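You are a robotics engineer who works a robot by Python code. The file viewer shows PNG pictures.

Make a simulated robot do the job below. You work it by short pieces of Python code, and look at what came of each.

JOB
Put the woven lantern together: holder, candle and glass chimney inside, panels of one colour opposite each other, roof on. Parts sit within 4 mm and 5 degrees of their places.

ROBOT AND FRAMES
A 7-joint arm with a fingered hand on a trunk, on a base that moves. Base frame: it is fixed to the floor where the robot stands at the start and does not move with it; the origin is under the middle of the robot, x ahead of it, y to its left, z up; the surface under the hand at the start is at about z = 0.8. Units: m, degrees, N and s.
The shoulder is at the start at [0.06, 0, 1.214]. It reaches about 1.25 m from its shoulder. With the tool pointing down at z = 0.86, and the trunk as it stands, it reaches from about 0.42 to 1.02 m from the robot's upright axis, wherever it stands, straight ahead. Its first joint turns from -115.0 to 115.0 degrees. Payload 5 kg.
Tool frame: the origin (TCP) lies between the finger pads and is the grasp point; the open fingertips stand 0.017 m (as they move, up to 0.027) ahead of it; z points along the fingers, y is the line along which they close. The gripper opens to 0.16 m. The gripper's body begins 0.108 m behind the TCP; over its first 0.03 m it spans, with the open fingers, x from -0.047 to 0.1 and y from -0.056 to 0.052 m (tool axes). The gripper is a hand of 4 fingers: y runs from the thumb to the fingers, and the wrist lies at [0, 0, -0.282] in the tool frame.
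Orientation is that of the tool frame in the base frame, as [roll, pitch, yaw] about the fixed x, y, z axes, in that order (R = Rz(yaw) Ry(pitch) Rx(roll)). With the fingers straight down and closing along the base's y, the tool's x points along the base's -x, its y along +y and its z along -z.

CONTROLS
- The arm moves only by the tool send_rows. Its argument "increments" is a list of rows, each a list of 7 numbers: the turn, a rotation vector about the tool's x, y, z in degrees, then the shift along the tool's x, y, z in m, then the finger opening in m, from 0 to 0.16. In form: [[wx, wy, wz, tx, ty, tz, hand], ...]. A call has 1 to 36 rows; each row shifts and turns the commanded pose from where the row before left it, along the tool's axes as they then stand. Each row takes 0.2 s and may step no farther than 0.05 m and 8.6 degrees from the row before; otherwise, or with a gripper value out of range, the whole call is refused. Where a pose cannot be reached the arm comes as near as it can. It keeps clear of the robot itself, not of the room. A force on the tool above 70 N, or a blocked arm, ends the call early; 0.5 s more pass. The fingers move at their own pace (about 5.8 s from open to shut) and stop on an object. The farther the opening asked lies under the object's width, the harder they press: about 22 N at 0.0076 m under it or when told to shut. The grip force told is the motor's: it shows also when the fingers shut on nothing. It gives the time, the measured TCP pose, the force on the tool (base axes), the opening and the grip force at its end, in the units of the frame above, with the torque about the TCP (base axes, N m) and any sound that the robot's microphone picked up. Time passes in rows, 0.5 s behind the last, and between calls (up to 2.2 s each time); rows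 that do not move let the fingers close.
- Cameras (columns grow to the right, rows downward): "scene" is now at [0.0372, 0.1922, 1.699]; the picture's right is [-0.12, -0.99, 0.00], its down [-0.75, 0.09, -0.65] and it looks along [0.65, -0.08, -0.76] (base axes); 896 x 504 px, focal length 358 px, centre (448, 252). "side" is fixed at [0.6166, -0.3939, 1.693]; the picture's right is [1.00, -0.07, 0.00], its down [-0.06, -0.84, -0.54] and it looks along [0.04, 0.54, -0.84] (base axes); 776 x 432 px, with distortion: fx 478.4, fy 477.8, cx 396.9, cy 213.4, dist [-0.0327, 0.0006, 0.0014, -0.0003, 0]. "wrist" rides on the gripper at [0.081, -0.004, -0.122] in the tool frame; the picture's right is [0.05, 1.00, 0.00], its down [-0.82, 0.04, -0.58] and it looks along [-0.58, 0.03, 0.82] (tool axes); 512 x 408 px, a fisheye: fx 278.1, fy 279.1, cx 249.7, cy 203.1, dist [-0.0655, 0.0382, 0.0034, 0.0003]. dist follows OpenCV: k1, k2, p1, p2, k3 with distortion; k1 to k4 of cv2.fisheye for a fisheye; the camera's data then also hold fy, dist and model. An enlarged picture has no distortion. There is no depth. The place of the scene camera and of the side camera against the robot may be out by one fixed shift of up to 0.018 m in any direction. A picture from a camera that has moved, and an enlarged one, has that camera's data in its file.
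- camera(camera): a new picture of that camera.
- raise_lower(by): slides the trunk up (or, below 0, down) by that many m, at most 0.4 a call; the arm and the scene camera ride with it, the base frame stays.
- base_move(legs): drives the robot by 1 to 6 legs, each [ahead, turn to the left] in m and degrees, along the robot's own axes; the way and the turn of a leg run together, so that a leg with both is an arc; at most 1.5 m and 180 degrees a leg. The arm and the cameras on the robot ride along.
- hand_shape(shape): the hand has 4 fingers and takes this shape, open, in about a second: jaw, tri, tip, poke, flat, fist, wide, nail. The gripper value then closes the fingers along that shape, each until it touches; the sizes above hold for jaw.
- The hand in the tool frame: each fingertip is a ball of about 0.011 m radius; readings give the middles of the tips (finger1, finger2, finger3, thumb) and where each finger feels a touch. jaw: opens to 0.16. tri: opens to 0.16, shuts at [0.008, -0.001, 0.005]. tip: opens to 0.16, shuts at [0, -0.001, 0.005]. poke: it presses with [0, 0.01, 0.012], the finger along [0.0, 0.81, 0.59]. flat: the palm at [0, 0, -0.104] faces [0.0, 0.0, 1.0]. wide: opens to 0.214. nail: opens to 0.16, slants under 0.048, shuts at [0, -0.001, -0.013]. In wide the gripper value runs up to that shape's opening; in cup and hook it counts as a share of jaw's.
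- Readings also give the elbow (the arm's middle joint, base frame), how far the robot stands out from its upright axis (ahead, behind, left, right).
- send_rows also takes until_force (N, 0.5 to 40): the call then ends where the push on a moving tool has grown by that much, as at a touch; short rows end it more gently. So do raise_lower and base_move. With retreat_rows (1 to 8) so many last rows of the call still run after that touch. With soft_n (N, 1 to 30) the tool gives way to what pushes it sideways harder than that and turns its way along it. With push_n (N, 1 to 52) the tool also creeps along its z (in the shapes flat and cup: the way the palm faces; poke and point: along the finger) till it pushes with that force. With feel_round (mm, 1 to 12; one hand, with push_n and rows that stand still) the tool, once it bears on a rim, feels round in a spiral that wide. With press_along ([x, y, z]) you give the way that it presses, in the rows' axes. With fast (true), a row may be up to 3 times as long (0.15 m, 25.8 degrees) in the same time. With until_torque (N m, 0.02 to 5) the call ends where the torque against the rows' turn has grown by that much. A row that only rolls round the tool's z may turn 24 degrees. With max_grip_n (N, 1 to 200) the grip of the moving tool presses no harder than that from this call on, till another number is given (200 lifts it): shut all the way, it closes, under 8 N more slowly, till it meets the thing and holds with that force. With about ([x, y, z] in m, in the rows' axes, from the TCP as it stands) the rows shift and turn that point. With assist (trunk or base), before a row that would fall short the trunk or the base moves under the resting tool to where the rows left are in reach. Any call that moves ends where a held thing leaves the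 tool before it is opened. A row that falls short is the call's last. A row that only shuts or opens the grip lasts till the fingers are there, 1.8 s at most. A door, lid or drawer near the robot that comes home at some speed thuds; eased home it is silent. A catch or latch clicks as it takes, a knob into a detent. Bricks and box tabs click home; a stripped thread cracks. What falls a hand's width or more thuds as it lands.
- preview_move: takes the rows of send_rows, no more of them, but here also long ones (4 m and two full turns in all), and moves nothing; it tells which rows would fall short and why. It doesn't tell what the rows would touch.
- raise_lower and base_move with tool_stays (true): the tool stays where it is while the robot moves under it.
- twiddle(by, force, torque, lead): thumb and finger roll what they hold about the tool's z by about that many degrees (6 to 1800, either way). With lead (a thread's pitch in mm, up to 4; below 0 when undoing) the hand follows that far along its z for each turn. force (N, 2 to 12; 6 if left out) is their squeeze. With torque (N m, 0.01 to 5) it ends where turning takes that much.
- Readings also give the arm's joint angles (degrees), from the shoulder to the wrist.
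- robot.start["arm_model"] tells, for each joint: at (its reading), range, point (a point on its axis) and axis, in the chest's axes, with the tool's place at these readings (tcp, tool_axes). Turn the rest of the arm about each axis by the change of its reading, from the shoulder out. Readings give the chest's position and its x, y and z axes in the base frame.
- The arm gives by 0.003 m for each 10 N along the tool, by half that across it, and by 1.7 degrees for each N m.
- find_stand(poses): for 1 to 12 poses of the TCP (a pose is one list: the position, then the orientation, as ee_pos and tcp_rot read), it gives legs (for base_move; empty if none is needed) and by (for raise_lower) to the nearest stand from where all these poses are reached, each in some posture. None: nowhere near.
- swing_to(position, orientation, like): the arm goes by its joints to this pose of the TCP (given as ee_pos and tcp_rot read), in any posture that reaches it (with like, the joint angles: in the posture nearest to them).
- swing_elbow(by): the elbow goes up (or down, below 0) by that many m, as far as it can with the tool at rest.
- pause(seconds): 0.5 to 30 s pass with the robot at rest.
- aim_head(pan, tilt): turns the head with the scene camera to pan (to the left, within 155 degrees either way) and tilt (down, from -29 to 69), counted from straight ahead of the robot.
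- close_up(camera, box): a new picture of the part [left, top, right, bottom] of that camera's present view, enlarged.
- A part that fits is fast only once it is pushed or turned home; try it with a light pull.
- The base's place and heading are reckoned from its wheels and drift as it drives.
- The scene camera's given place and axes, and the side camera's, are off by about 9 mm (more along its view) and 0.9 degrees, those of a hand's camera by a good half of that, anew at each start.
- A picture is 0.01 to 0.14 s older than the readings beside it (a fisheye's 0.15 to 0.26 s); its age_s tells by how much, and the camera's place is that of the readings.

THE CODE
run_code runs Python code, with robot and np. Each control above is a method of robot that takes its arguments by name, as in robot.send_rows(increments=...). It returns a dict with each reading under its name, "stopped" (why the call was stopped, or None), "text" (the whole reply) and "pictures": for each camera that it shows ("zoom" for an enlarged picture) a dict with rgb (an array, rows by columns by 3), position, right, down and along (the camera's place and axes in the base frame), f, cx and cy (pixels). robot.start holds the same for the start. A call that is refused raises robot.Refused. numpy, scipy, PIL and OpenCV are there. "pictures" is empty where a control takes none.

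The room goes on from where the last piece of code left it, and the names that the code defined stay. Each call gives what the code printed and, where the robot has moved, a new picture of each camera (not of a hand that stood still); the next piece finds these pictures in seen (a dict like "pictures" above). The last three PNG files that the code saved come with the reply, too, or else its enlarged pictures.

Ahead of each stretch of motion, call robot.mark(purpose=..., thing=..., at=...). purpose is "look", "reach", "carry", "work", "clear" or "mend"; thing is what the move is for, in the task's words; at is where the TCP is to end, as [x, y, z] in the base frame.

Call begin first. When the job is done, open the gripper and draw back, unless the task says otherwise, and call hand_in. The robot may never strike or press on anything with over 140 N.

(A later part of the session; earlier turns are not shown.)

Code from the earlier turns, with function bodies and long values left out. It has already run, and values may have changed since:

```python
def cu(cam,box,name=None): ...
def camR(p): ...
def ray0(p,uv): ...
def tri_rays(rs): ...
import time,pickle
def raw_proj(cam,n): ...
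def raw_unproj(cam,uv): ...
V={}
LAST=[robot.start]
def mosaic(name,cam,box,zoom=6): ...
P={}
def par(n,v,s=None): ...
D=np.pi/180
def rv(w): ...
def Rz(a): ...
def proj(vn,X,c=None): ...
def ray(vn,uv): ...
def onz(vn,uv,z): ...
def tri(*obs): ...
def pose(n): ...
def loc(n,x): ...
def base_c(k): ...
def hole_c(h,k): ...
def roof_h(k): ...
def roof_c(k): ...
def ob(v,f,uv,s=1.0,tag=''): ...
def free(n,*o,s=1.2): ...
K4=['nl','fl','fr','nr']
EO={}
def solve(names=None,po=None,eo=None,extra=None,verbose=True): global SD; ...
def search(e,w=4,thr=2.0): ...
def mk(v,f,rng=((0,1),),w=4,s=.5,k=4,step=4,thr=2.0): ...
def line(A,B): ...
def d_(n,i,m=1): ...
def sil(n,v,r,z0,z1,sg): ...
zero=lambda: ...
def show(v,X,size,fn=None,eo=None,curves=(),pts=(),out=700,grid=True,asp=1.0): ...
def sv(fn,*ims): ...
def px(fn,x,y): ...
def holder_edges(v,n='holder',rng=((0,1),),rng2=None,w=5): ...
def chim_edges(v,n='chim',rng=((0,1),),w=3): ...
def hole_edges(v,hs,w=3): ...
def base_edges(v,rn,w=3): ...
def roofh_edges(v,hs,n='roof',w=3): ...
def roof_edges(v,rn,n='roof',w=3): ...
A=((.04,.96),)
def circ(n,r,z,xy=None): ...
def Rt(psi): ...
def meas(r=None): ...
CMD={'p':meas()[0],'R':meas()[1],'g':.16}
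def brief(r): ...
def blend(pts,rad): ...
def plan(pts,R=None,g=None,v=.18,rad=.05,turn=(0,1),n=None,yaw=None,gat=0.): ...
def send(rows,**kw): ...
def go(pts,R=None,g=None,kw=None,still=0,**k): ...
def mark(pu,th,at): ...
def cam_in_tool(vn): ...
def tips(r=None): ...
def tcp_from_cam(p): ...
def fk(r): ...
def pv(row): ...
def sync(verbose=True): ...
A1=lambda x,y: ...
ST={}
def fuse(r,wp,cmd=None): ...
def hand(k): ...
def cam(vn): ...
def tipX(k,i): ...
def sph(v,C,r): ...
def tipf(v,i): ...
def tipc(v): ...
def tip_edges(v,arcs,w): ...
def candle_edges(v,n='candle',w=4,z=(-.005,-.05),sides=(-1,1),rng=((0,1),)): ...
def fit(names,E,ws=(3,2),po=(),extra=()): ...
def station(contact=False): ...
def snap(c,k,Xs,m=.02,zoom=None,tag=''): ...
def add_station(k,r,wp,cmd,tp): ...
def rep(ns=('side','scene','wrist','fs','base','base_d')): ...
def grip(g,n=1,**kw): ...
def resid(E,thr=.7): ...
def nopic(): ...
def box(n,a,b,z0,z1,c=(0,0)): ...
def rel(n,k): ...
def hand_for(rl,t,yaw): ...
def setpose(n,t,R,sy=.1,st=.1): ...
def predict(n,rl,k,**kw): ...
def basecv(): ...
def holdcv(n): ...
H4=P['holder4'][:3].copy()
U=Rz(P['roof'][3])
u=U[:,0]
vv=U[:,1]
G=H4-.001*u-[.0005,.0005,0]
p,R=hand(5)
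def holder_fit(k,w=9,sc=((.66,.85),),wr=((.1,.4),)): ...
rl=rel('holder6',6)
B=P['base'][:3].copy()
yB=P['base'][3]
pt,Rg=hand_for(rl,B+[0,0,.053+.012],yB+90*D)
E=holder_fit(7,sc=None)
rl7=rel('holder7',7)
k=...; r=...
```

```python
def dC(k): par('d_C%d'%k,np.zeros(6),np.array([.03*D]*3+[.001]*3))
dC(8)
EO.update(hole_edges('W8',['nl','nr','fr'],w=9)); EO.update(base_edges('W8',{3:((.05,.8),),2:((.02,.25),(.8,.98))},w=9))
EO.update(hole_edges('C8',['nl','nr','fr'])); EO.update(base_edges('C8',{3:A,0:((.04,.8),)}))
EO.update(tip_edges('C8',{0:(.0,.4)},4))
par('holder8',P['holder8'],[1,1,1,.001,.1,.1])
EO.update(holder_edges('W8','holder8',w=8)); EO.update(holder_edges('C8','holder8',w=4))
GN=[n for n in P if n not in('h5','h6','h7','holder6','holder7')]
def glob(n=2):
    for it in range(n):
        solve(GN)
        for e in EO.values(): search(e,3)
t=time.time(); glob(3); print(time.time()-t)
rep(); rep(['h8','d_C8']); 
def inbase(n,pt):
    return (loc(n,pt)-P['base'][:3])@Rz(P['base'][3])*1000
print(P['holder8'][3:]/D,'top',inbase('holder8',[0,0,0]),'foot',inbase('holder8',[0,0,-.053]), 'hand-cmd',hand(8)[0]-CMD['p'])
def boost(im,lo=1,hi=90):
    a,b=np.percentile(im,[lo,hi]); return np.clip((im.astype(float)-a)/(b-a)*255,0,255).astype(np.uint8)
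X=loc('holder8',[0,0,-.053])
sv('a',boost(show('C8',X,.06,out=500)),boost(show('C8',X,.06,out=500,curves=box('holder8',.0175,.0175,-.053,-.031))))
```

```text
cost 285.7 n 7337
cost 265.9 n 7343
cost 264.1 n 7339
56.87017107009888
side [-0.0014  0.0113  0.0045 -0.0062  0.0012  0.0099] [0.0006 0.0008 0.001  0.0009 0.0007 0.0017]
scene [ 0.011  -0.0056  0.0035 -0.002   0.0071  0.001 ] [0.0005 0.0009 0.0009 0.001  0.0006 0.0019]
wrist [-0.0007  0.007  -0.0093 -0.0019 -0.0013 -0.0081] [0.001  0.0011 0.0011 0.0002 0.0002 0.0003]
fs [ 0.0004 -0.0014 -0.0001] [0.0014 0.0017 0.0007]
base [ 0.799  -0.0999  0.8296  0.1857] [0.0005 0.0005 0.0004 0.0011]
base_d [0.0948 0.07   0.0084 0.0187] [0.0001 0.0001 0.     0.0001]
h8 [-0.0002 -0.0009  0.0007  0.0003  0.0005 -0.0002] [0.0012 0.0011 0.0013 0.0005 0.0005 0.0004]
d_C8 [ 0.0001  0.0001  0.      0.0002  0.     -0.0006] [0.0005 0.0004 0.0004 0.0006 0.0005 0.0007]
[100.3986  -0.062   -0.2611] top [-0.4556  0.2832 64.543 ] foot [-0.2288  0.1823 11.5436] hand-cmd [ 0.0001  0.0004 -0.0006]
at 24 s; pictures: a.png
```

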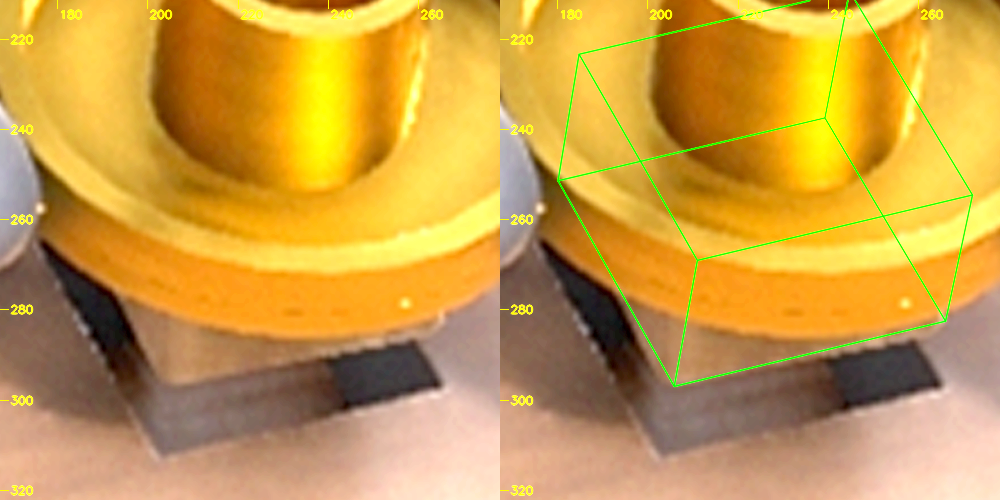

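```python
B=P['base'][:3].copy(); yB=P['base'][3]; UB=Rz(yB)
tgt=CMD['p']+UB@np.array([.0003,-.0002,-.0255])
mark('carry','holder',tgt)
r=go([tgt],v=.02,kw=dict(until_force=4))
if r['stopped'] is None:
    mark('clear','holder',tgt+[0,0,.2])
    r=grip(.078,1)
    r=go([CMD['p']+[0,0,.05]],v=.1)
k=station()
snap('wrist',k,[B,B+[.07,.07,0],B+[-.07,-.07,0],B+[.07,-.07,0],B+[-.07,.07,0]],.03); snap('scene',k,[B],.12)
par('holderB',np.r_[B+[0,0,.031],yB,0,0],[1,1,1,.001,.1,.1]); dC(k)
E={}; E.update(hole_edges('W9',['nl','nr'],w=9)); E.update(hole_edges('C9',['nl','nr'],w=4)); fit(['h9','d_C9'],E)
E.update(holder_edges('W9','holderB',w=8)); E.update(holder_edges('C9','holderB',w=4)); fit(['h9','d_C9','holderB'],E)
print(inbase('holderB',[0,0,0]))
sv('a',*[show(v,B+[0,0,.015],.1,eo=E.values(),out=450) for v in('W9','C9')])
```

```text
t 25.4 pos [0.7988, -0.1016, 0.8617] rot [-179.8, 0.1, 148.3] F [-0.4, 0.4, -0.7] T [0.01, -0.03, 0.01] open 0.0557 grip 20.0 stopped stopped in row 6: the force on the tool changed by as much as was asked; the commanded pose now lies on the row's line, as far along as the tool got
  tips [[0.0299, 0.0307, 0.0065], [0.0003, 0.0444, 0.0054], [-0.0304, 0.032, 0.0064], [-0.0002, -0.0419, 0.0033]] q [4.1, 53.3, -5.4, 88.6, 6.6, 38.4, -70.7] chest [-0.0004, -0.0001, 1.2145]
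   {'touch': [[0.024, 0.0256, 0.0067], [-0.0009, 0.0367, 0.0056], [-0.025, 0.026, 0.006], [0.001, -0.0328, 0.0043]], "joints allow a turn about the tool's z of": [280.0, -150.0], 'stopped in row 6': "the force on the tool changed by as much as was asked; the commanded pose now lies on the row's line, as far along as the tool got"}
  rows 8 meas-cmd mm [ 0.8476 -0.3829 13.0956] deg [-0.0738  0.0819  0.2118]
  sync: cmd [ 0.7976 -0.1011  0.8615] diff mm [-0.3317  0.0994 12.9376] deg [-0.0141 -0.0084  0.0071]
  station 9 hand [ 0.7978 -0.1015  0.862 ] -cmd mm [ 0.1625 -0.3437  0.4569] tips mm [[30.0, 31.0, 6.0], [0.1, 44.1, 6.0], [-30.0, 32.0, 5.9], [0.1, -42.0, 4.0]]
cost 12.2 n 407
h9 [ 0.     -0.0008 -0.0023  0.0001  0.0005 -0.0009] [0.0019 0.002  0.0006 0.0001 0.0001 0.0002]
d_C9 [-0. -0. -0.] [-0.0082 -0.0012  0.0085] sd [0.4643 0.4546 0.4751] [0.0385 0.0312 0.0431]
cost 43.6 n 583
h9 [-0.0013 -0.0005 -0.0022  0.0001  0.0005 -0.001 ] [0.0016 0.0019 0.0005 0.0001 0.0001 0.0001]
d_C9 [ 0.     -0.     -0.0001] [-0.0063 -0.0039  0.0061] sd [0.4629 0.4523 0.4688] [0.0377 0.0309 0.0418]
holderB [ 0.7985 -0.0999  0.8601] [10.6421  0.0833 -1.6226] sd [0.1308 0.1126 0.2314] [0.0573 0.2312 0.2193]
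[-0.4864  0.0914 30.4764]
at 25 s; pictures: scene, wrist, side, a.png
```

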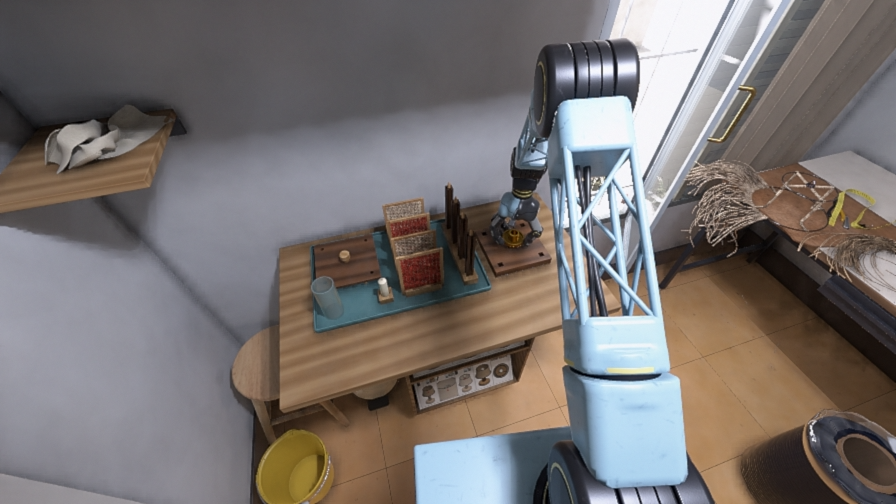

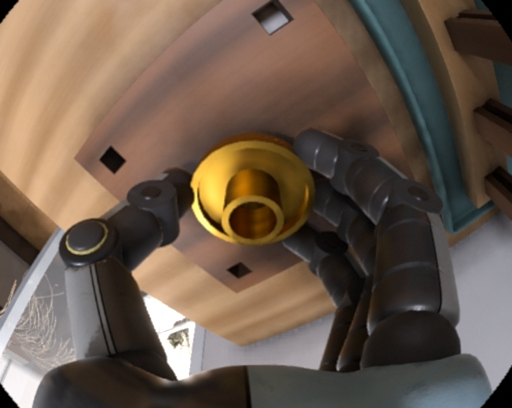

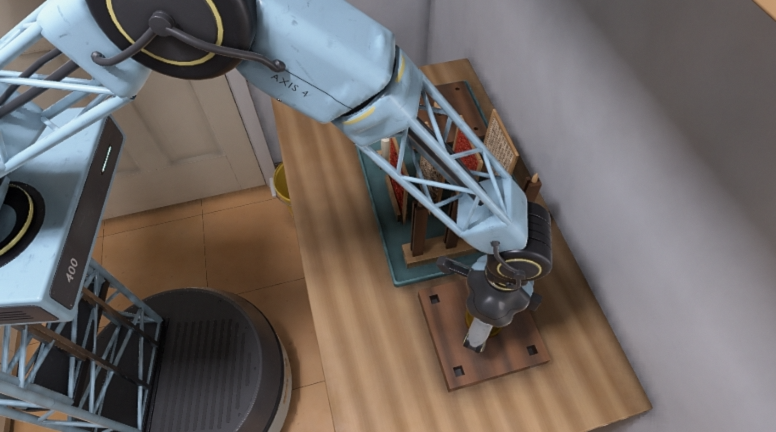

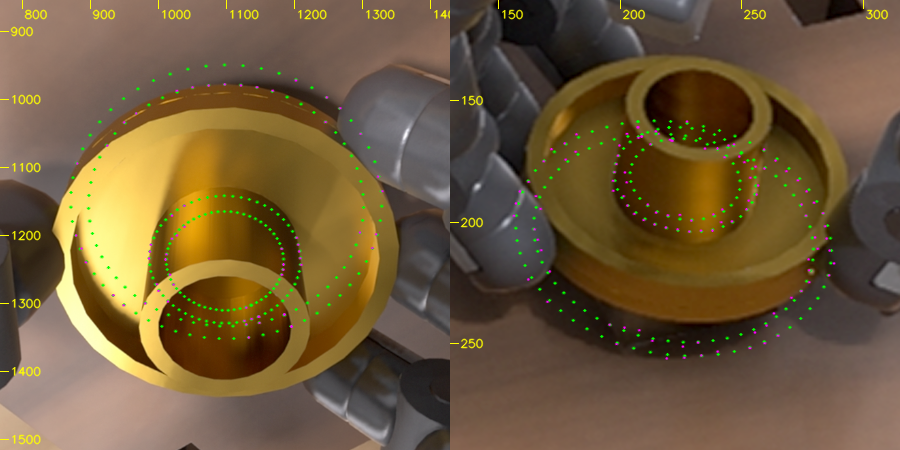

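```python
rl8=rel('holder8',8); predict('holder9',rl8,9,sy=.001)
E={}; E.update(hole_edges('W9',['nl','nr','fr'],w=4)); E.update(hole_edges('C9',['nl','nr'],w=4))
E.update(holder_edges('W9','holder9',w=8)); E.update(holder_edges('C9','holder9',w=4)); fit(['h9','d_C9','holder9'],E)
print('top',inbase('holder9',[0,0,0]),'foot',inbase('holder9',[0,0,-.053]),rel('holder9',9)[0]*1000,rl8[0]*1000,hand(9)[0]-CMD['p'])
def avgsnap(c,k,Xs,m,n=6,tag='a'):
    ims=[]
    for i in range(n): nm=snap(c,k,Xs,m,zoom=6,tag=tag); ims.append(V[nm]['rgb'].astype(np.float32))
    V[nm]['rgb']=np.mean(ims,0)
    if 'd_'+nm[:-len(tag)] in P: P['d_'+nm]=P['d_'+nm[:-len(tag)]].copy()
    return nm
avgsnap('scene',9,[B],.022); snap('side',9,[B],.1)
sv('a',boost(show('C9a',B+[-.01,0,0],.05,out=450),1,80),boost(show('C9a',B+[-.01,0,0],.05,out=450,curves=box('holder9',.0175,.0175,-.053,-.053)+basecv()),1,80),show('S9',B,.1,out=450,curves=basecv()+holdcv('holder9')))
```

```text
cost 28.9 n 932
h9 [ 0.0002 -0.0004  0.0002  0.0004  0.0007 -0.0009] [0.0012 0.0006 0.0003 0.     0.0001 0.0001]
d_C9 [ 0.     -0.     -0.0001] [-0.0087  0.001   0.0148] sd [0.4599 0.4497 0.4654] [0.0358 0.0303 0.039 ]
holder9 [ 0.7988 -0.1     0.8818] [100.6018   0.0986  -0.3076] sd [0.0682 0.0879 0.1013] [0.0573 0.0944 0.0768]
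top [-0.1987 -0.0658 52.2317] foot [ 0.0978 -0.0287 -0.7675] [ -0.226    0.9945 -20.7582] [ -0.2407   1.1228 -20.6573] [ 0.0005  0.0003 -0.0005]
code9:41: RuntimeWarning: invalid value encountered in power
  im=(255*(im/255.)**.75).astype(np.uint8)
code9:41: RuntimeWarning: invalid value encountered in cast
  im=(255*(im/255.)**.75).astype(np.uint8)
at 25 s; pictures: a.png
```

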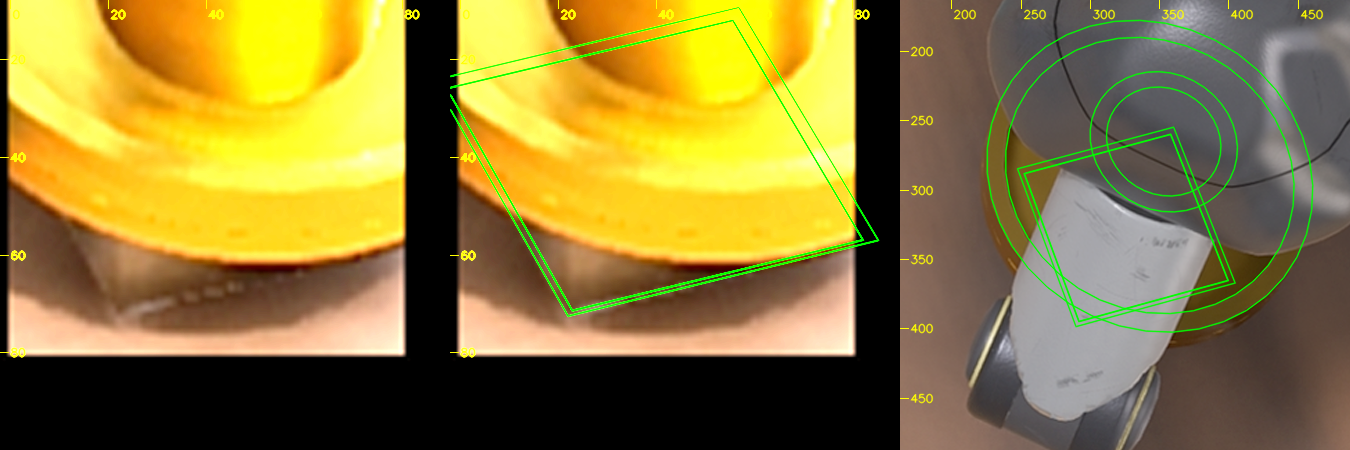

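```python
tgt=CMD['p']+[0,0,-.013]
r=go([tgt],v=.01,kw=dict(until_force=9))
k=station()
snap('wrist',k,[B,B+[-.07,-.07,0],B+[.07,-.07,0],B+[-.07,.07,0],B+[.03,.03,.03]],.03); snap('scene',k,[B],.12)
dC(k); n='holder%d'%k; predict(n,rl8,k,sy=.001)
E={}; E.update(hole_edges('W%d'%k,['nl','nr','fr'],w=9)); E.update(hole_edges('C%d'%k,['nl','nr'],w=4))
E.update(holder_edges('W%d'%k,n,w=8)); E.update(holder_edges('C%d'%k,n,w=4)); fit(['h%d'%k,'d_C%d'%k,n],E)
print('top',inbase(n,[0,0,0]),'foot',inbase(n,[0,0,-.053]),rel(n,k)[0]*1000,hand(k)[0]-CMD['p']); nopic()
```

```text
t 26.9 pos [0.7988, -0.1015, 0.8614] rot [-179.8, 0.2, 148.3] F [0.1, 0.7, 0.6] T [0.03, 0.01, 0.07] open 0.0558 grip 20.2 stopped stopped in row 5: the force on the tool changed by as much as was asked; the commanded pose now lies on the row's line, as far along as the tool got
  tips [[0.0299, 0.0307, 0.0065], [0.0003, 0.0444, 0.0054], [-0.0304, 0.032, 0.0064], [-0.0002, -0.0419, 0.0033]] q [4.1, 53.3, -5.3, 88.6, 6.5, 38.3, -70.7] chest [-0.0005, -0.0, 1.2145]
   {'touch': [[0.0242, 0.0257, 0.0061], [-0.001, 0.0369, 0.0063], [-0.0246, 0.0253, 0.0069], [0.0011, -0.0331, 0.0053]], "joints allow a turn about the tool's z of": [280.0, -150.0], 'stopped in row 5': "the force on the tool changed by as much as was asked; the commanded pose now lies on the row's line, as far along as the tool got"}
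  rows 8 meas-cmd mm [ 1.1793 -0.3823 12.8579] deg [-0.1124  0.0053  0.2046]
  sync: cmd [ 0.7976 -0.1011  0.8607] diff mm [ 0.     -0.     12.1459] deg [-0.0054 -0.0087  0.    ]
  station 10 hand [ 0.7979 -0.1013  0.8615] -cmd mm [ 0.2423 -0.1752  0.8087] tips mm [[30.0, 31.0, 5.9], [0.1, 44.1, 6.0], [-30.0, 32.0, 6.0], [0.1, -42.0, 3.9]]
cost 27.2 n 930
h10 [ 0.0002 -0.0006  0.001   0.0002  0.0006 -0.0007] [0.0012 0.0006 0.0003 0.     0.0001 0.0001]
d_C10 [-0.      0.     -0.0001] [-0.012   0.0015  0.0084] sd [0.4594 0.4497 0.4647] [0.0356 0.0302 0.0389]
holder10 [ 0.7986 -0.1     0.8817] [100.7895   0.0365  -0.5416] sd [0.0688 0.0875 0.1016] [0.0573 0.0935 0.0765]
top [-0.3988 -0.0372 52.1166] foot [ 0.0998 -0.0965 -0.881 ] [ -0.1564   0.8237 -20.948 ] [0.0005 0.0004 0.0001]
at 27 s; pictures: scene, wrist, side, n.png
```

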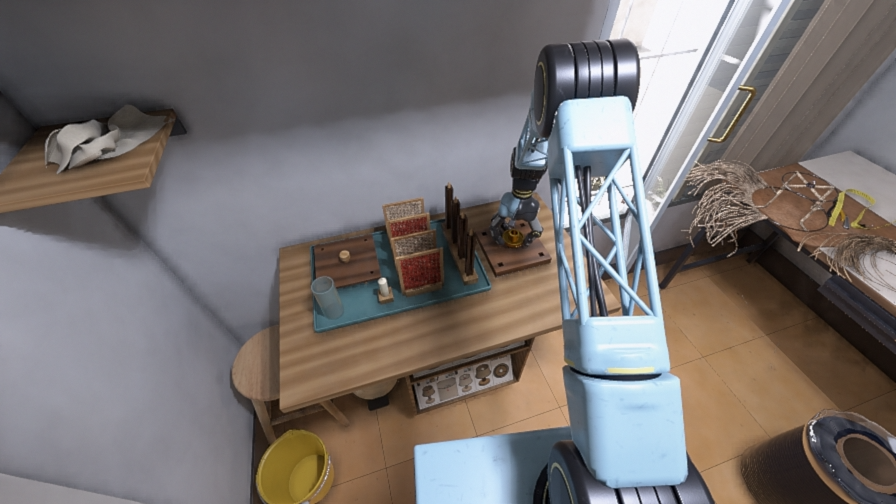

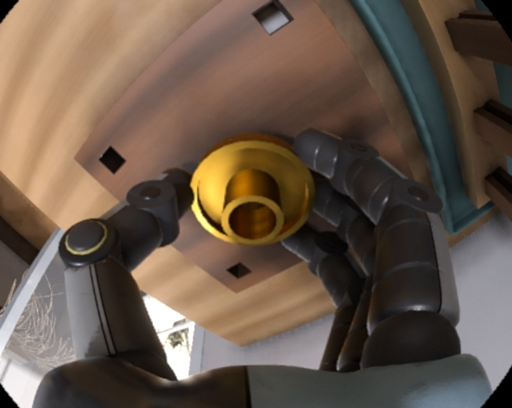

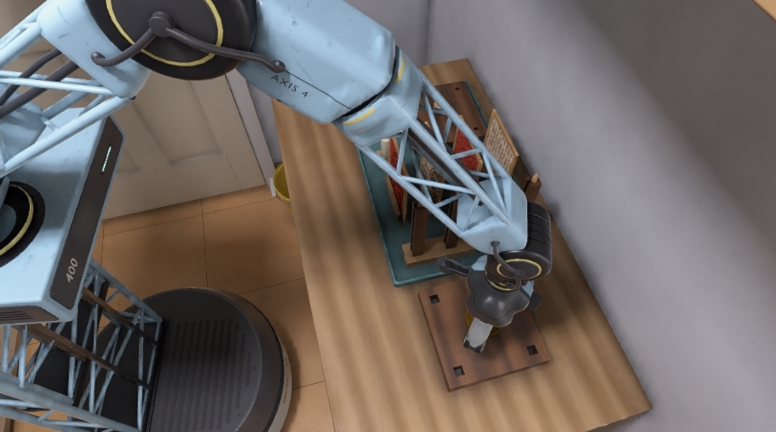

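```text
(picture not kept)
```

```python
def facets(v,n,ri,z,dims='holder_d',Ns=(16,20,24,28,32,36,40,48)):
    f=circ(n,d_(dims,ri),lambda:z); e=search(dict(v=v,f=f,t0=np.linspace(0,1,600,endpoint=False),k=1),4,3.)
    t,R=pose(n); pts=[]
    for q in e['q']:
        o,d=ray(v,q); o=(o-t)@R; d=d@R; pts.append(o+d*(z-o[2])/d[2])
    pts=np.array(pts); a=np.arctan2(pts[:,1],pts[:,0])+P[n][3]; r=np.hypot(pts[:,0],pts[:,1])*1000
    out=[]
    for N in Ns:
        Am=np.c_[np.cos(N*a),np.sin(N*a),1+0*a,np.cos(a),np.sin(a),np.cos(2*a),np.sin(2*a)]; w=np.ones(len(a))
        for it in range(5):
            c=np.linalg.lstsq(Am*w[:,None],r*w,rcond=None)[0]; w=1/np.sqrt(1+((r-Am@c)/.08)**2)
        out.append((round(float(np.hypot(c[0],c[1])),3),N,round(float(np.arctan2(c[1],c[0])/N/D%(360/N)),2)))
    return sorted(out)[::-1][:2]
for v,n in [('W1','holder'),('W4','holder4'),('W8','holder8'),('W9','holder9'),('W10','holder10')]:
    print(v,facets(v,n,2,P['holder_d'][4]),facets(v,n,3,P['holder_d'][4]))
print(P['roof'][3]/D,yB/D)
sv('a',boost(show('S7',loc('holder7',[0,0,-.053])+[0,-.012,0],.05,out=420,curves=box('holder7',.0175,.0175,-.053,-.053)),1,80),boost(show('S0',B,.055,out=420),1,99),boost(show('W8',hole_c('nl','c')(),.04,out=420,curves=basecv()),1,99))
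```

```text
W1 [(0.084, 28, 10.58), (0.007, 16, 0.95)] [(0.096, 24, 10.57), (0.031, 48, 3.08)]
W4 [(0.081, 28, 12.84), (0.011, 16, 21.97)] [(0.093, 24, 6.49), (0.023, 20, 12.88)]
W8 [(0.086, 28, 7.47), (0.011, 20, 16.05)] [(0.098, 24, 7.43), (0.027, 48, 7.05)]
W9 [(0.086, 28, 7.86), (0.012, 20, 17.02)] [(0.097, 24, 7.8), (0.028, 48, 0.19)]
W10 [(0.086, 28, 8.0), (0.009, 20, 16.69)] [(0.098, 24, 7.85), (0.025, 48, 0.05)]
9.723371507318065 10.642133730699273
at 27 s; pictures: a.png
```

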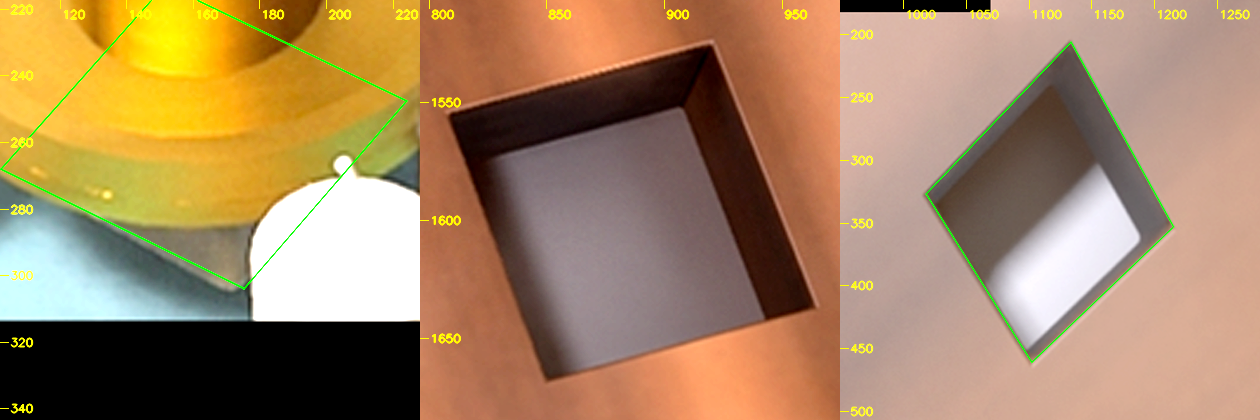

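```python
def correct(n,t_goal,yaw_goal,pt=(0,0,0)):
    # commanded pose that takes the held part n (its point pt) to t_goal, upright, with that yaw
    t,R=pose(n); dR=Rz(yaw_goal)@R.T; x=t+R@np.array(pt,float)
    return np.array(t_goal)+dR@(CMD['p']-x),dR@CMD['R']
P['holder10'][3]=97.92*D; P['holder10'][4:]*=.6
p1,R1=correct('holder10',B+[0,0,.0015],yB+90*D,(0,0,-.0525)); print(p1-CMD['p'])
mark('carry','holder',p1-[0,0,.0143])
def chain(segs,kw=None,still=0):
    rows=[]; sv_=dict(CMD)
    for s_ in segs:
        rw,ps,Rs,g=plan(**s_); rows+=rw; CMD.update(p=ps[-1],R=Rs[-1],g=g)
    if len(rows)+still>36: CMD.update(sv_); raise ValueError(len(rows))
    return send(rows+[[0]*6+[CMD['g']]]*still,**(kw or {}))
r=chain([dict(pts=[p1],R=R1,n=2),dict(pts=[[p1[0],p1[1],.8485]],v=.012)],kw=dict(until_force=7))
k=station()
snap('wrist',k,[B,B+[-.07,-.07,0],B+[.07,-.07,0],B+[-.07,.07,0],B+[.03,.03,.03]],.03); snap('scene',k,[B],.12)
dC(k); n='holder%d'%k; predict(n,rl8,k,sy=.001)
E={}; E.update(hole_edges('W%d'%k,['nl','nr','fr'],w=9)); E.update(hole_edges('C%d'%k,['nl','nr'],w=4))
E.update(holder_edges('W%d'%k,n,w=8)); E.update(holder_edges('C%d'%k,n,w=4)); fit(['h%d'%k,'d_C%d'%k,n],E)
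print('top',inbase(n,[0,0,0]),'foot',inbase(n,[0,0,-.053]),rel(n,k)[0]*1000,hand(k)[0]-CMD['p'],facets('W%d'%k,n,3,P['holder_d'][4])); nopic()
```

```text
[0.0003 0.     0.0019]
t 29.0 pos [0.7977, -0.101, 0.8489] rot [-179.7, -0.2, 150.6] F [-0.4, -0.2, -0.2] T [0.03, -0.04, 0.03] open 0.0558 grip 20.0 stopped None
  tips [[0.0299, 0.0307, 0.0065], [0.0003, 0.0444, 0.0054], [-0.0304, 0.032, 0.0064], [-0.0002, -0.0419, 0.0033]] q [4.6, 54.6, -4.6, 87.9, 5.7, 38.1, -72.4] chest [-0.0005, -0.0, 1.2146]
   {'touch': [[0.0233, 0.0256, 0.0062], [-0.0012, 0.0363, 0.0075], [-0.0256, 0.0254, 0.0073], [-0.0001, -0.0333, 0.0048]], "joints allow a turn about the tool's z of": [280.0, -140.0]}
  sync: cmd [ 0.7977 -0.1011  0.8484] diff mm [-0.1971 -0.0224 -0.0835] deg [ 0.014   0.0063 -0.0123]
  station 11 hand [ 0.7972 -0.1012  0.8487] -cmd mm [-0.5443 -0.0739  0.2913] tips mm [[30.1, 30.8, 5.9], [0.1, 44.0, 5.9], [-30.0, 32.0, 6.0], [0.0, -42.1, 4.0]]
cost 35.4 n 870
h11 [ 0.0031 -0.0031  0.004   0.0001  0.0009  0.0005] [0.0012 0.0006 0.0004 0.     0.0001 0.0001]
d_C11 [-0.      0.0001 -0.0001] [ 0.0048 -0.0125 -0.0377] sd [0.4631 0.4492 0.4688] [0.0361 0.0304 0.0398]
holder11 [ 0.7978 -0.0996  0.8701] [103.1772   0.3344  -0.2286] sd [0.0693 0.0817 0.1027] [0.0573 0.0966 0.0762]
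top [-1.2052  0.4819 40.4797] foot [ -0.9402   0.7468 -12.519 ] [ -0.0544   0.7844 -20.8669] [-0.0005  0.0008  0.0008] [(0.099, 24, 10.31), (0.025, 48, 2.63)]
at 29 s; pictures: scene, wrist, side, n.png
```

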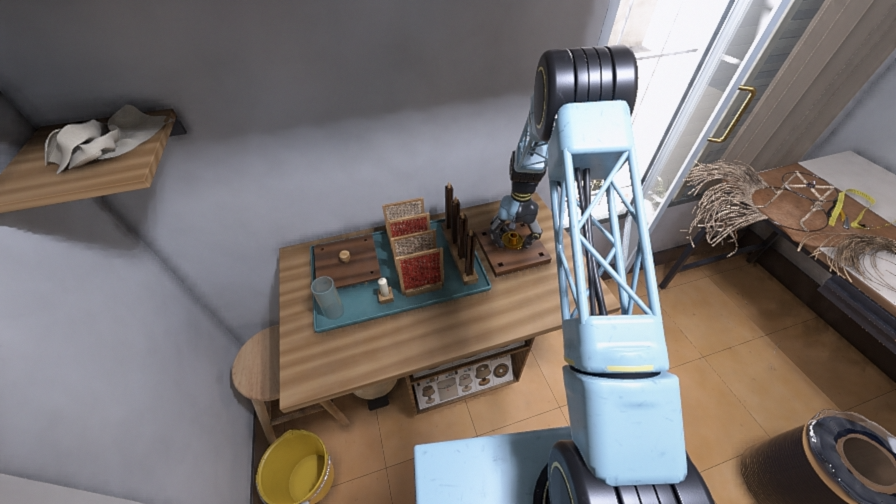

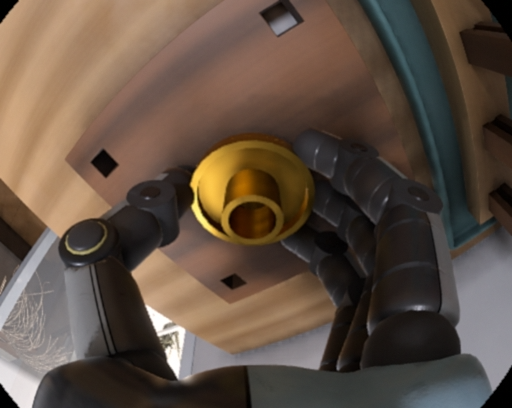

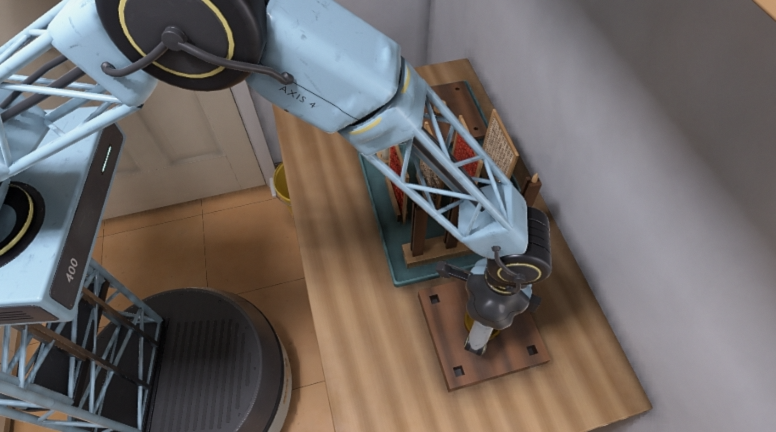

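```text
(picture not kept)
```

```python
mark('clear','holder',[CMD['p'][0],CMD['p'][1],1.07])
r=grip(.080,1)
k=station(); snap('scene',k,[B],.12); snap('wrist',k,[B,B+[-.07,-.07,0],B+[.07,-.07,0],B+[-.07,.07,0],B+[.03,.03,.03]],.03); dC(k)
n='holderB'; par(n,np.r_[B+[0,0,.031],yB,0,0],[1,1,1,.001,.1,.1])
E={}; E.update(hole_edges('W%d'%k,['nl','nr','fr'],w=12)); E.update(hole_edges('C%d'%k,['nl','nr'],w=4)); fit(['h%d'%k,'d_C%d'%k],E,ws=(8,3,2))
E.update(holder_edges('W%d'%k,n,w=9)); E.update(holder_edges('C%d'%k,n,w=4)); fit(['h%d'%k,'d_C%d'%k,n],E,ws=(5,3,2))
print('top',inbase(n,[0,0,0]),hand(k)[0]-CMD['p'],facets('W%d'%k,n,3,P['holder_d'][4]))
sv('a',*[show(v+str(k),B+[0,0,.015],.09,eo=E.values(),out=350) for v in('W','C')])
```

```text
t 30.7 pos [0.7985, -0.1017, 0.8485] rot [-179.7, -0.2, 150.6] F [-0.1, 0.5, 1.6] T [0.06, -0.11, -0.01] open 0.0815 grip 0.2 stopped None
  tips [[0.0301, 0.0506, 0.0065], [0.0003, 0.0536, 0.006], [-0.0307, 0.054, 0.0059], [0.0, -0.0534, 0.0043]] q [4.7, 54.5, -4.5, 88.1, 5.7, 38.0, -72.5] chest [-0.0005, -0.0, 1.2146]
   {'mean force': [0.29, 0.02, 0.47], 'touch': [None, None, [-0.0335, 0.0552, 0.0184], None], "joints allow a turn about the tool's z of": [280.0, -140.0]}
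  sync: cmd [ 0.7978 -0.1011  0.8485] diff mm [0.0625 0.0208 0.0417] deg [-0.0044  0.0025  0.0025]
  station 12 hand [ 0.7975 -0.101   0.8486] -cmd mm [-0.3107  0.0832  0.1085] tips mm [[30.1, 51.0, 6.0], [0.0, 52.9, 5.9], [-29.9, 54.1, 5.9], [-0.0, -52.9, 4.0]]
cost 10.2 n 542
h12 [ 0.0001  0.0003 -0.0003 -0.0003 -0.0001 -0.0005] [0.0017 0.0006 0.0003 0.     0.0001 0.0001]
d_C12 [-0. -0. -0.] [-0.0075 -0.003   0.0081] sd [0.464  0.4545 0.4745] [0.0383 0.0311 0.0429]
cost 24.7 n 960
h12 [ 0.0004  0.0003 -0.0003 -0.0003 -0.0001 -0.0004] [0.0013 0.0005 0.0003 0.     0.0001 0.0001]
d_C12 [-0.  0. -0.] [-0.0029 -0.0033  0.0055] sd [0.4607 0.4477 0.463 ] [0.0358 0.0304 0.0397]
holderB [ 0.7986 -0.1003  0.8603] [10.6421 -0.0289  0.0056] sd [0.0609 0.0726 0.1025] [0.0573 0.0993 0.0763]
top [-0.4855 -0.3587 30.6781] [-0.0006 -0.     -0.0003] [(0.097, 24, 10.63), (0.021, 20, 5.54)]
at 31 s; pictures: scene, wrist, side, a.png
```

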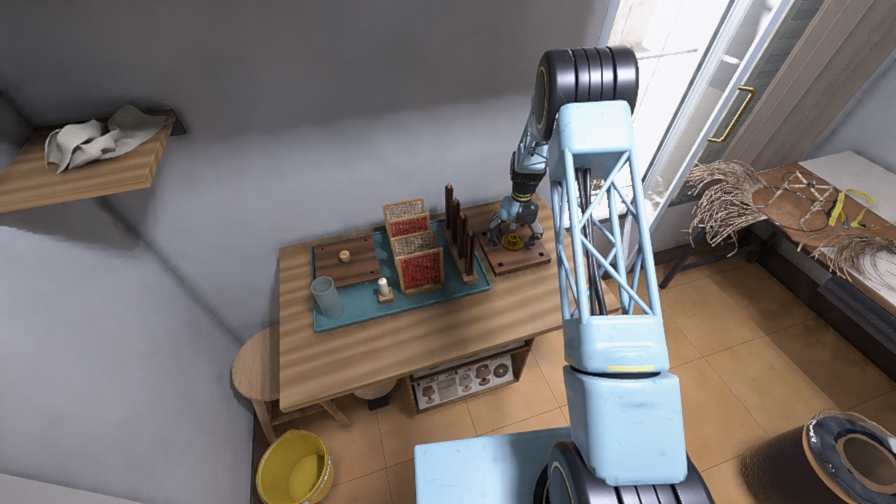

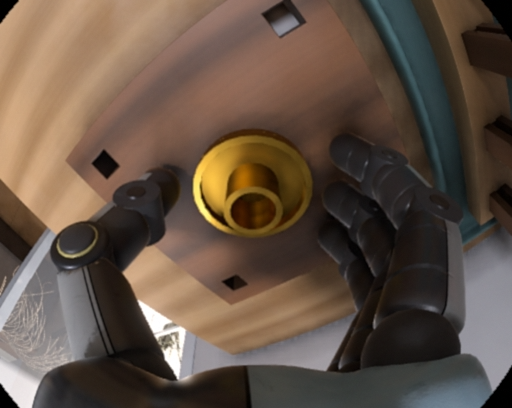

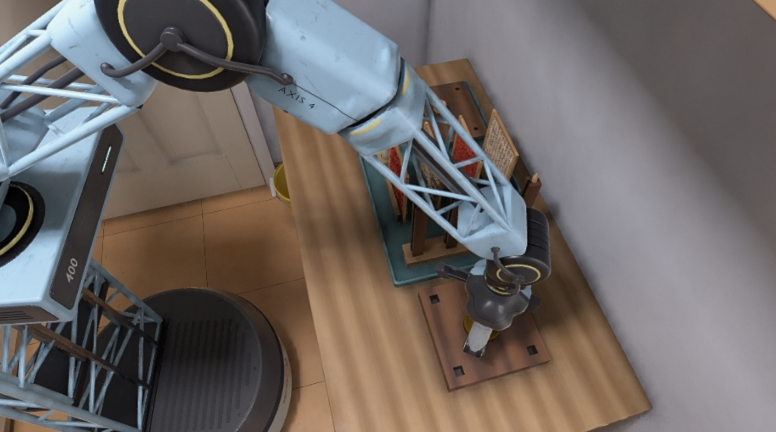

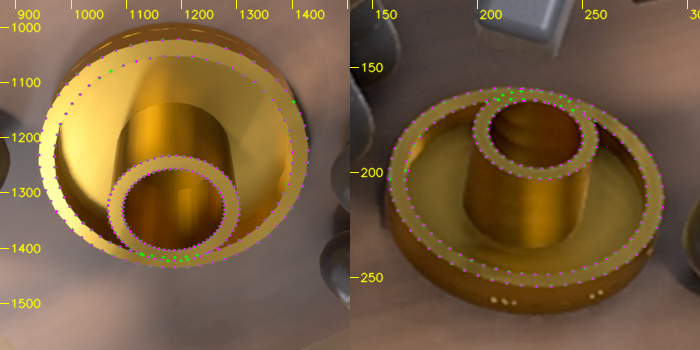

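```python
def brief(r):
    print('t',r['time'],'pos',r['ee_pos'],'rot',r['tcp_rot'],'F',r.get('mean force',r['contact_force']),'T',r['wrist_torque'],'open',r['opening'],'grip',r['grip_force'],('STOPPED '+r['stopped']) if r['stopped'] else '')
    if 'touch' in r: print('  touch',[None if a is None else (np.array(a)*1000).round(1).tolist() for a in r['touch']])
    ex={k:v for k,v in r.items() if k not in robot.start and k not in('touch','mean force') and not k.startswith(('joints allow','stopped'))}
    if ex: print('  ',ex)
def go(pts,R=None,g=None,kw=None,still=0,**k):
    rows,ps,Rs,g=plan(pts,R,g,**k)
    r=send(rows+[[0]*6+[g]]*still,**(kw or {})); CMD.update(p=ps[-1],R=Rs[-1],g=g)
    if r['stopped']: CMD['p'],CMD['R'],_=sync(False)
    return r
def station(contact=False,tp=False):
    s=sync(False); CMD['p'],CMD['R']=s[0],s[1]
    k=max(ST)+1; wp=robot.camera(camera='wrist')['pictures']['wrist']
    add_station(k,LAST[0],wp,None if contact else s,s[2]); ST[k]['cmd']=s[:2]; dC(k)
    print('  station',k,'cmd',s[0],'tips',(s[2]*1000).round(0).astype(int).tolist()); return k
def shape(sh):
    r=robot.hand_shape(shape=sh); LAST[0]=r; CMD['g']=.16; brief(r); return r
u=U[:,0]; vv=U[:,1]
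print('table far edge u',[onz('S0',a,.805)@u for a in[(806,3),(1415,1140)]],'post4 u',P['Xpin4']@u,'wall corner',onz('S0',(552,35),.805)@u)
Cn=P['candle'][:3].copy(); print(Cn)
r=go([[CMD['p'][0],CMD['p'][1],.93],[.78,-.08,1.075]],v=.2,rad=.07)
mark('reach','candle',Cn-[0,0,.011])
r=shape('tip'); print(r['fingertips'])
CMD['p'],CMD['R'],_=sync(False)
r=go([[Cn[0],Cn[1]+.01,1.085],[Cn[0],Cn[1],1.0]],Rt(-52),.038,v=.14,rad=.08)
k=station()
snap('side',k,[CMD['p']+[0.03,0.02,.05]],.14)
show('S%d'%k,CMD['p']+[0.03,0.02,.05],.24,'a',curves=tipc('S%d'%k),out=500)
```

```text
table far edge u [np.float64(1.0005909906004786), np.float64(1.0124254531484274)] post4 u 0.9039011305518909 wall corner 0.8813513380087382
[0.65   0.3131 0.8908]
t 32.5 pos [0.7793, -0.0793, 1.0747] rot [-179.7, -0.1, 150.6] F [-0.7, 0.5, 0.3] T [0.0, -0.02, 0.03] open 0.0797 grip 0.0 
t 33.4 pos [0.7796, -0.0793, 1.0742] rot [-179.7, -0.2, 150.6] F [0.3, -0.6, 0.5] T [0.01, -0.02, -0.01] open 0.16 grip 0.2 
[[0.0304, 0.1174, -0.0098], [-0.0004, 0.0904, 0.0068], [-0.0306, 0.1224, -0.0116], [0.0014, -0.0905, 0.005]]
t 38.1 pos [0.6502, 0.3139, 1.0007] rot [-179.8, 0.0, 128.0] F [-0.8, -0.8, 0.6] T [0.02, -0.02, 0.02] open 0.0386 grip 0.0 
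  station 13 cmd [0.6497 0.3133 1.0002] tips [[30, 122, -13], [0, 29, 6], [-30, 121, -11], [0, -32, 4]]
at 38 s; pictures: scene, wrist, side, a.png
```

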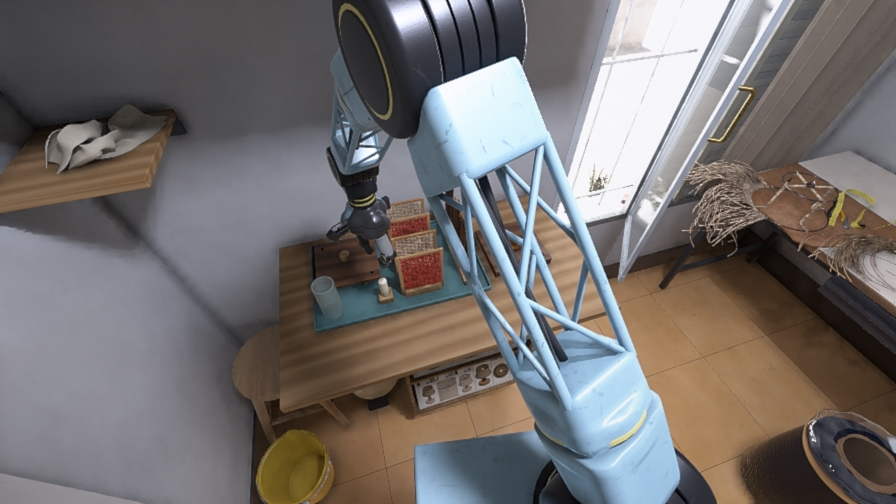

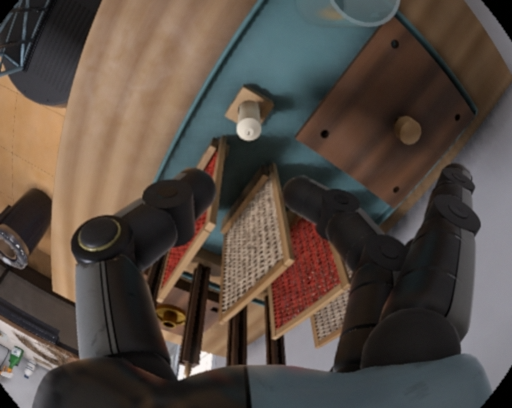

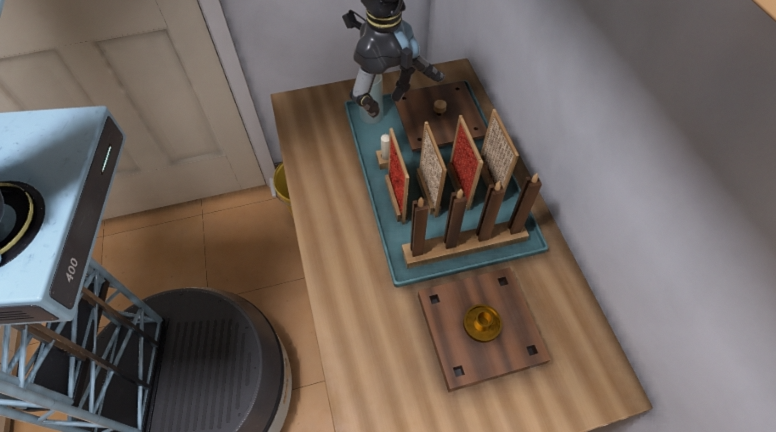

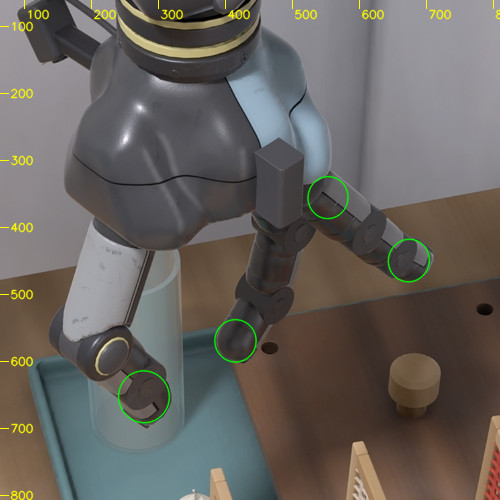

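```python
def fit(names,E,ws=(3,2),po=(),extra=(),pr=True):
    for w in ws:
        solve(names,list(po),list(E.values()),list(extra),False)
        for e in E.values(): search(e,w)
    solve(names,list(po),list(E.values()),list(extra),pr)
    for n in names:
        if not pr or n.startswith('d_') or (n[0]=='h' and n[1].isdigit()): continue
        if len(P[n]) in(4,6) and not n.endswith('_d'): print(' ',n,P[n][:3],(P[n][3:]/D).round(2),'sd',(SD[n][:3]*1000).round(2),(SD[n][3:]/D).round(2))
        else: print(' ',n,P[n],SD[n])
k=13; snap('wrist',k,[Cn,Cn-[0,0,.06]]+[roof_h(h)() for h in K4],.02)
E=roofh_edges('W13',K4,w=9); E.update(candle_edges('W13',w=8)); fit(['h13'],E,ws=(5,3,2)); off=hand(13)[0]-CMD['p']; print(off)
r=go([np.r_[Cn[:2]-off[:2]*.6,.881]],v=.09)
k=station(); w=snap('wrist',k,[Cn,Cn-[0,0,.06]],.04); s_=snap('side',k,[Cn,Cn-[0,0,.06]],.05)
E=candle_edges(w,w=12); E.update(tip_edges(s_,{1:(.3,.53),3:(-.1,.1)},4)); fit(['h%d'%k],E,ws=(5,3,2))
print('candle in tool',rel('candle',k)[0]*1000,hand(k)[0]-CMD['p'])
sv('a',*[show(v,Cn-[0,0,.02],.08,eo=E.values(),curves=tipc(v),out=350) for v in(w,s_)])
```

```text
cost 12.1 n 323
[ 0.0014  0.0011 -0.0001]
t 40.1 pos [0.6489, 0.313, 0.8808] rot [-179.8, 0.0, 128.0] F [0.2, 0.7, 0.3] T [-0.02, -0.02, -0.05] open 0.0386 grip 0.1 
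  station 14 cmd [0.6495 0.3126 0.8812] tips [[30, 122, -13], [0, 29, 6], [-30, 124, -14], [0, -32, 4]]
cost 12.8 n 152
candle in tool [-0.0031  0.0771 -7.8967] [0.0005 0.0005 0.0017]
at 40 s; pictures: scene, wrist, side, a.png
```

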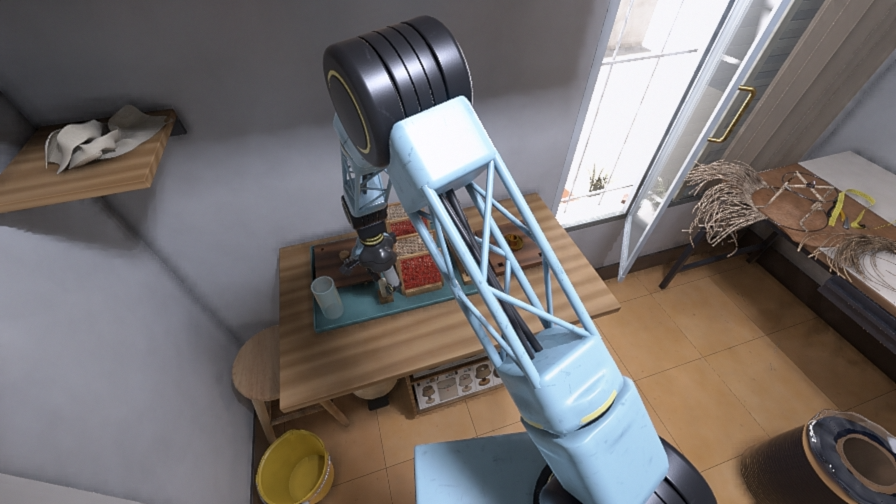

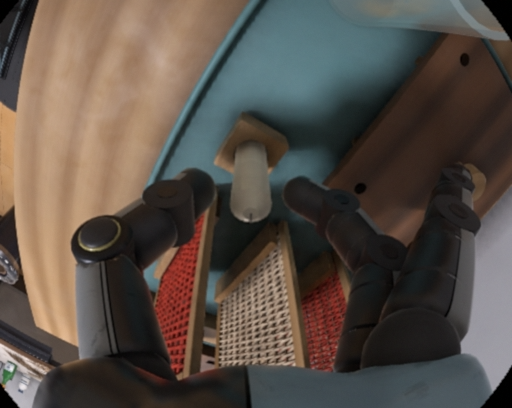

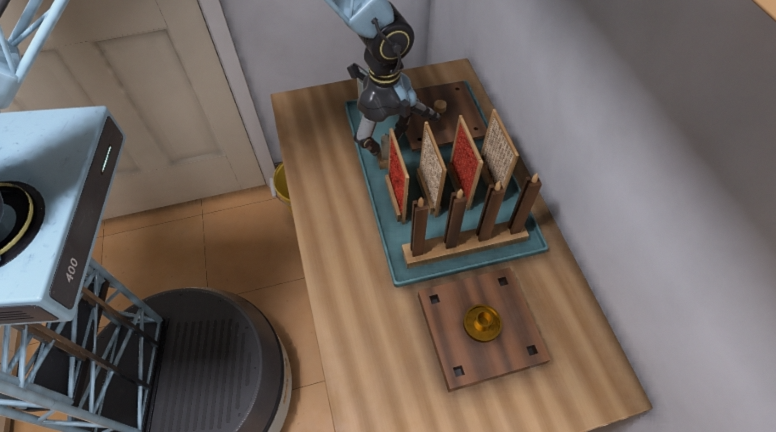

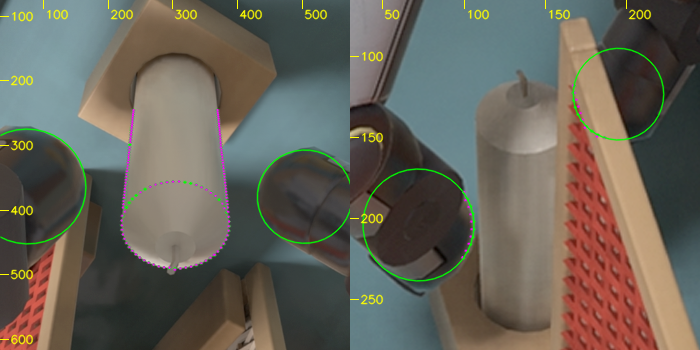

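```python
r=grip(0.,3,max_grip_n=8)
k=station(); w=snap('wrist',k,[Cn,Cn-[0,0,.06]],.04); s_=snap('side',k,[Cn,Cn-[0,0,.06]],.05)
def candle_fit(k,views,init=None,extraE=None,names=()):
    n='candle%d'%k; E=dict(extraE or {})
    for v,kw in views.items(): E.update(candle_edges(v,n,**kw))
    fit([n]+list(names),E,ws=(6,3,2)); rl=rel(n,k); print('  in tool',rl[0]*1000,'axis',rl[1][:,2]); return E,rl
P['h15']=P['h14'].copy(); ST[15]['p']=ST[14]['p']; ST[15]['R']=ST[14]['R']
par('candle15',P['candle'],[1,1,1,.001,.1,.1])
E,rl=candle_fit(15,{w:dict(w=14),s_:dict(w=5,sides=(-1,),rng=((.3,.9),))})
if r['grip_force']>5 and abs(rl[0][0])<.001:
    mark('carry','candle',[B[0],B[1],.905])
    r=go([CMD['p']+[0,0,.012]],v=.04)
    k=station(); w=snap('wrist',k,[Cn,Cn-[0,0,.06]],.04); s_=snap('side',k,[Cn,Cn-[0,0,.06]],.05)
    predict('candle16',rl,16,sy=.001); E,rl=candle_fit(16,{w:dict(w=14),s_:dict(w=5,sides=(-1,),rng=((.3,.9),))})
sv('a',*[show(v,Cn-[0,0,.015],.08,eo=E.values(),curves=tipc(v),out=350) for v in(w,s_)])
```

```text
t 42.2 pos [0.6487, 0.3129, 0.8811] rot [-179.8, 0.0, 128.0] F [0.02, -0.14, 0.1] T [0.03, 0.02, 0.03] open 0.019 grip 8.1 
  touch [None, [-1.3, 12.2, 5.8], None, [1.3, -10.4, 4.4]]
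  station 15 cmd [0.6494 0.3126 0.8812] tips [[30, 104, 1], [0, 20, 6], [-30, 105, -1], [0, -20, 4]]
cost 13.7 n 153
  candle15 [0.6509 0.3128 0.8923] [ 0.   -0.52  0.92] sd [0.06 0.07 0.11] [0.06 0.22 0.21]
  in tool [-0.8148  0.5292 -9.4143] axis [-0.0033  0.0138 -0.9999]
t 43.0 pos [0.6488, 0.3135, 0.8927] rot [-179.8, 0.1, 128.0] F [0.4, 0.4, -0.2] T [-0.03, 0.0, 0.0] open 0.019 grip 8.2 
  touch [None, [-0.8, 11.4, 6.2], None, [0.5, -10.2, 3.8]]
  station 16 cmd [0.6494 0.3126 0.8932] tips [[30, 95, 4], [0, 20, 6], [-30, 95, 4], [0, -20, 4]]
cost 12.0 n 166
  candle16 [0.6497 0.3128 0.9025] [ 0.15 -0.65  0.54] sd [0.05 0.05 0.09] [0.06 0.19 0.19]
  in tool [-0.663   0.5186 -9.5756] axis [ 0.0028  0.0117 -0.9999]
at 43 s; pictures: scene, wrist, side, a.png
```

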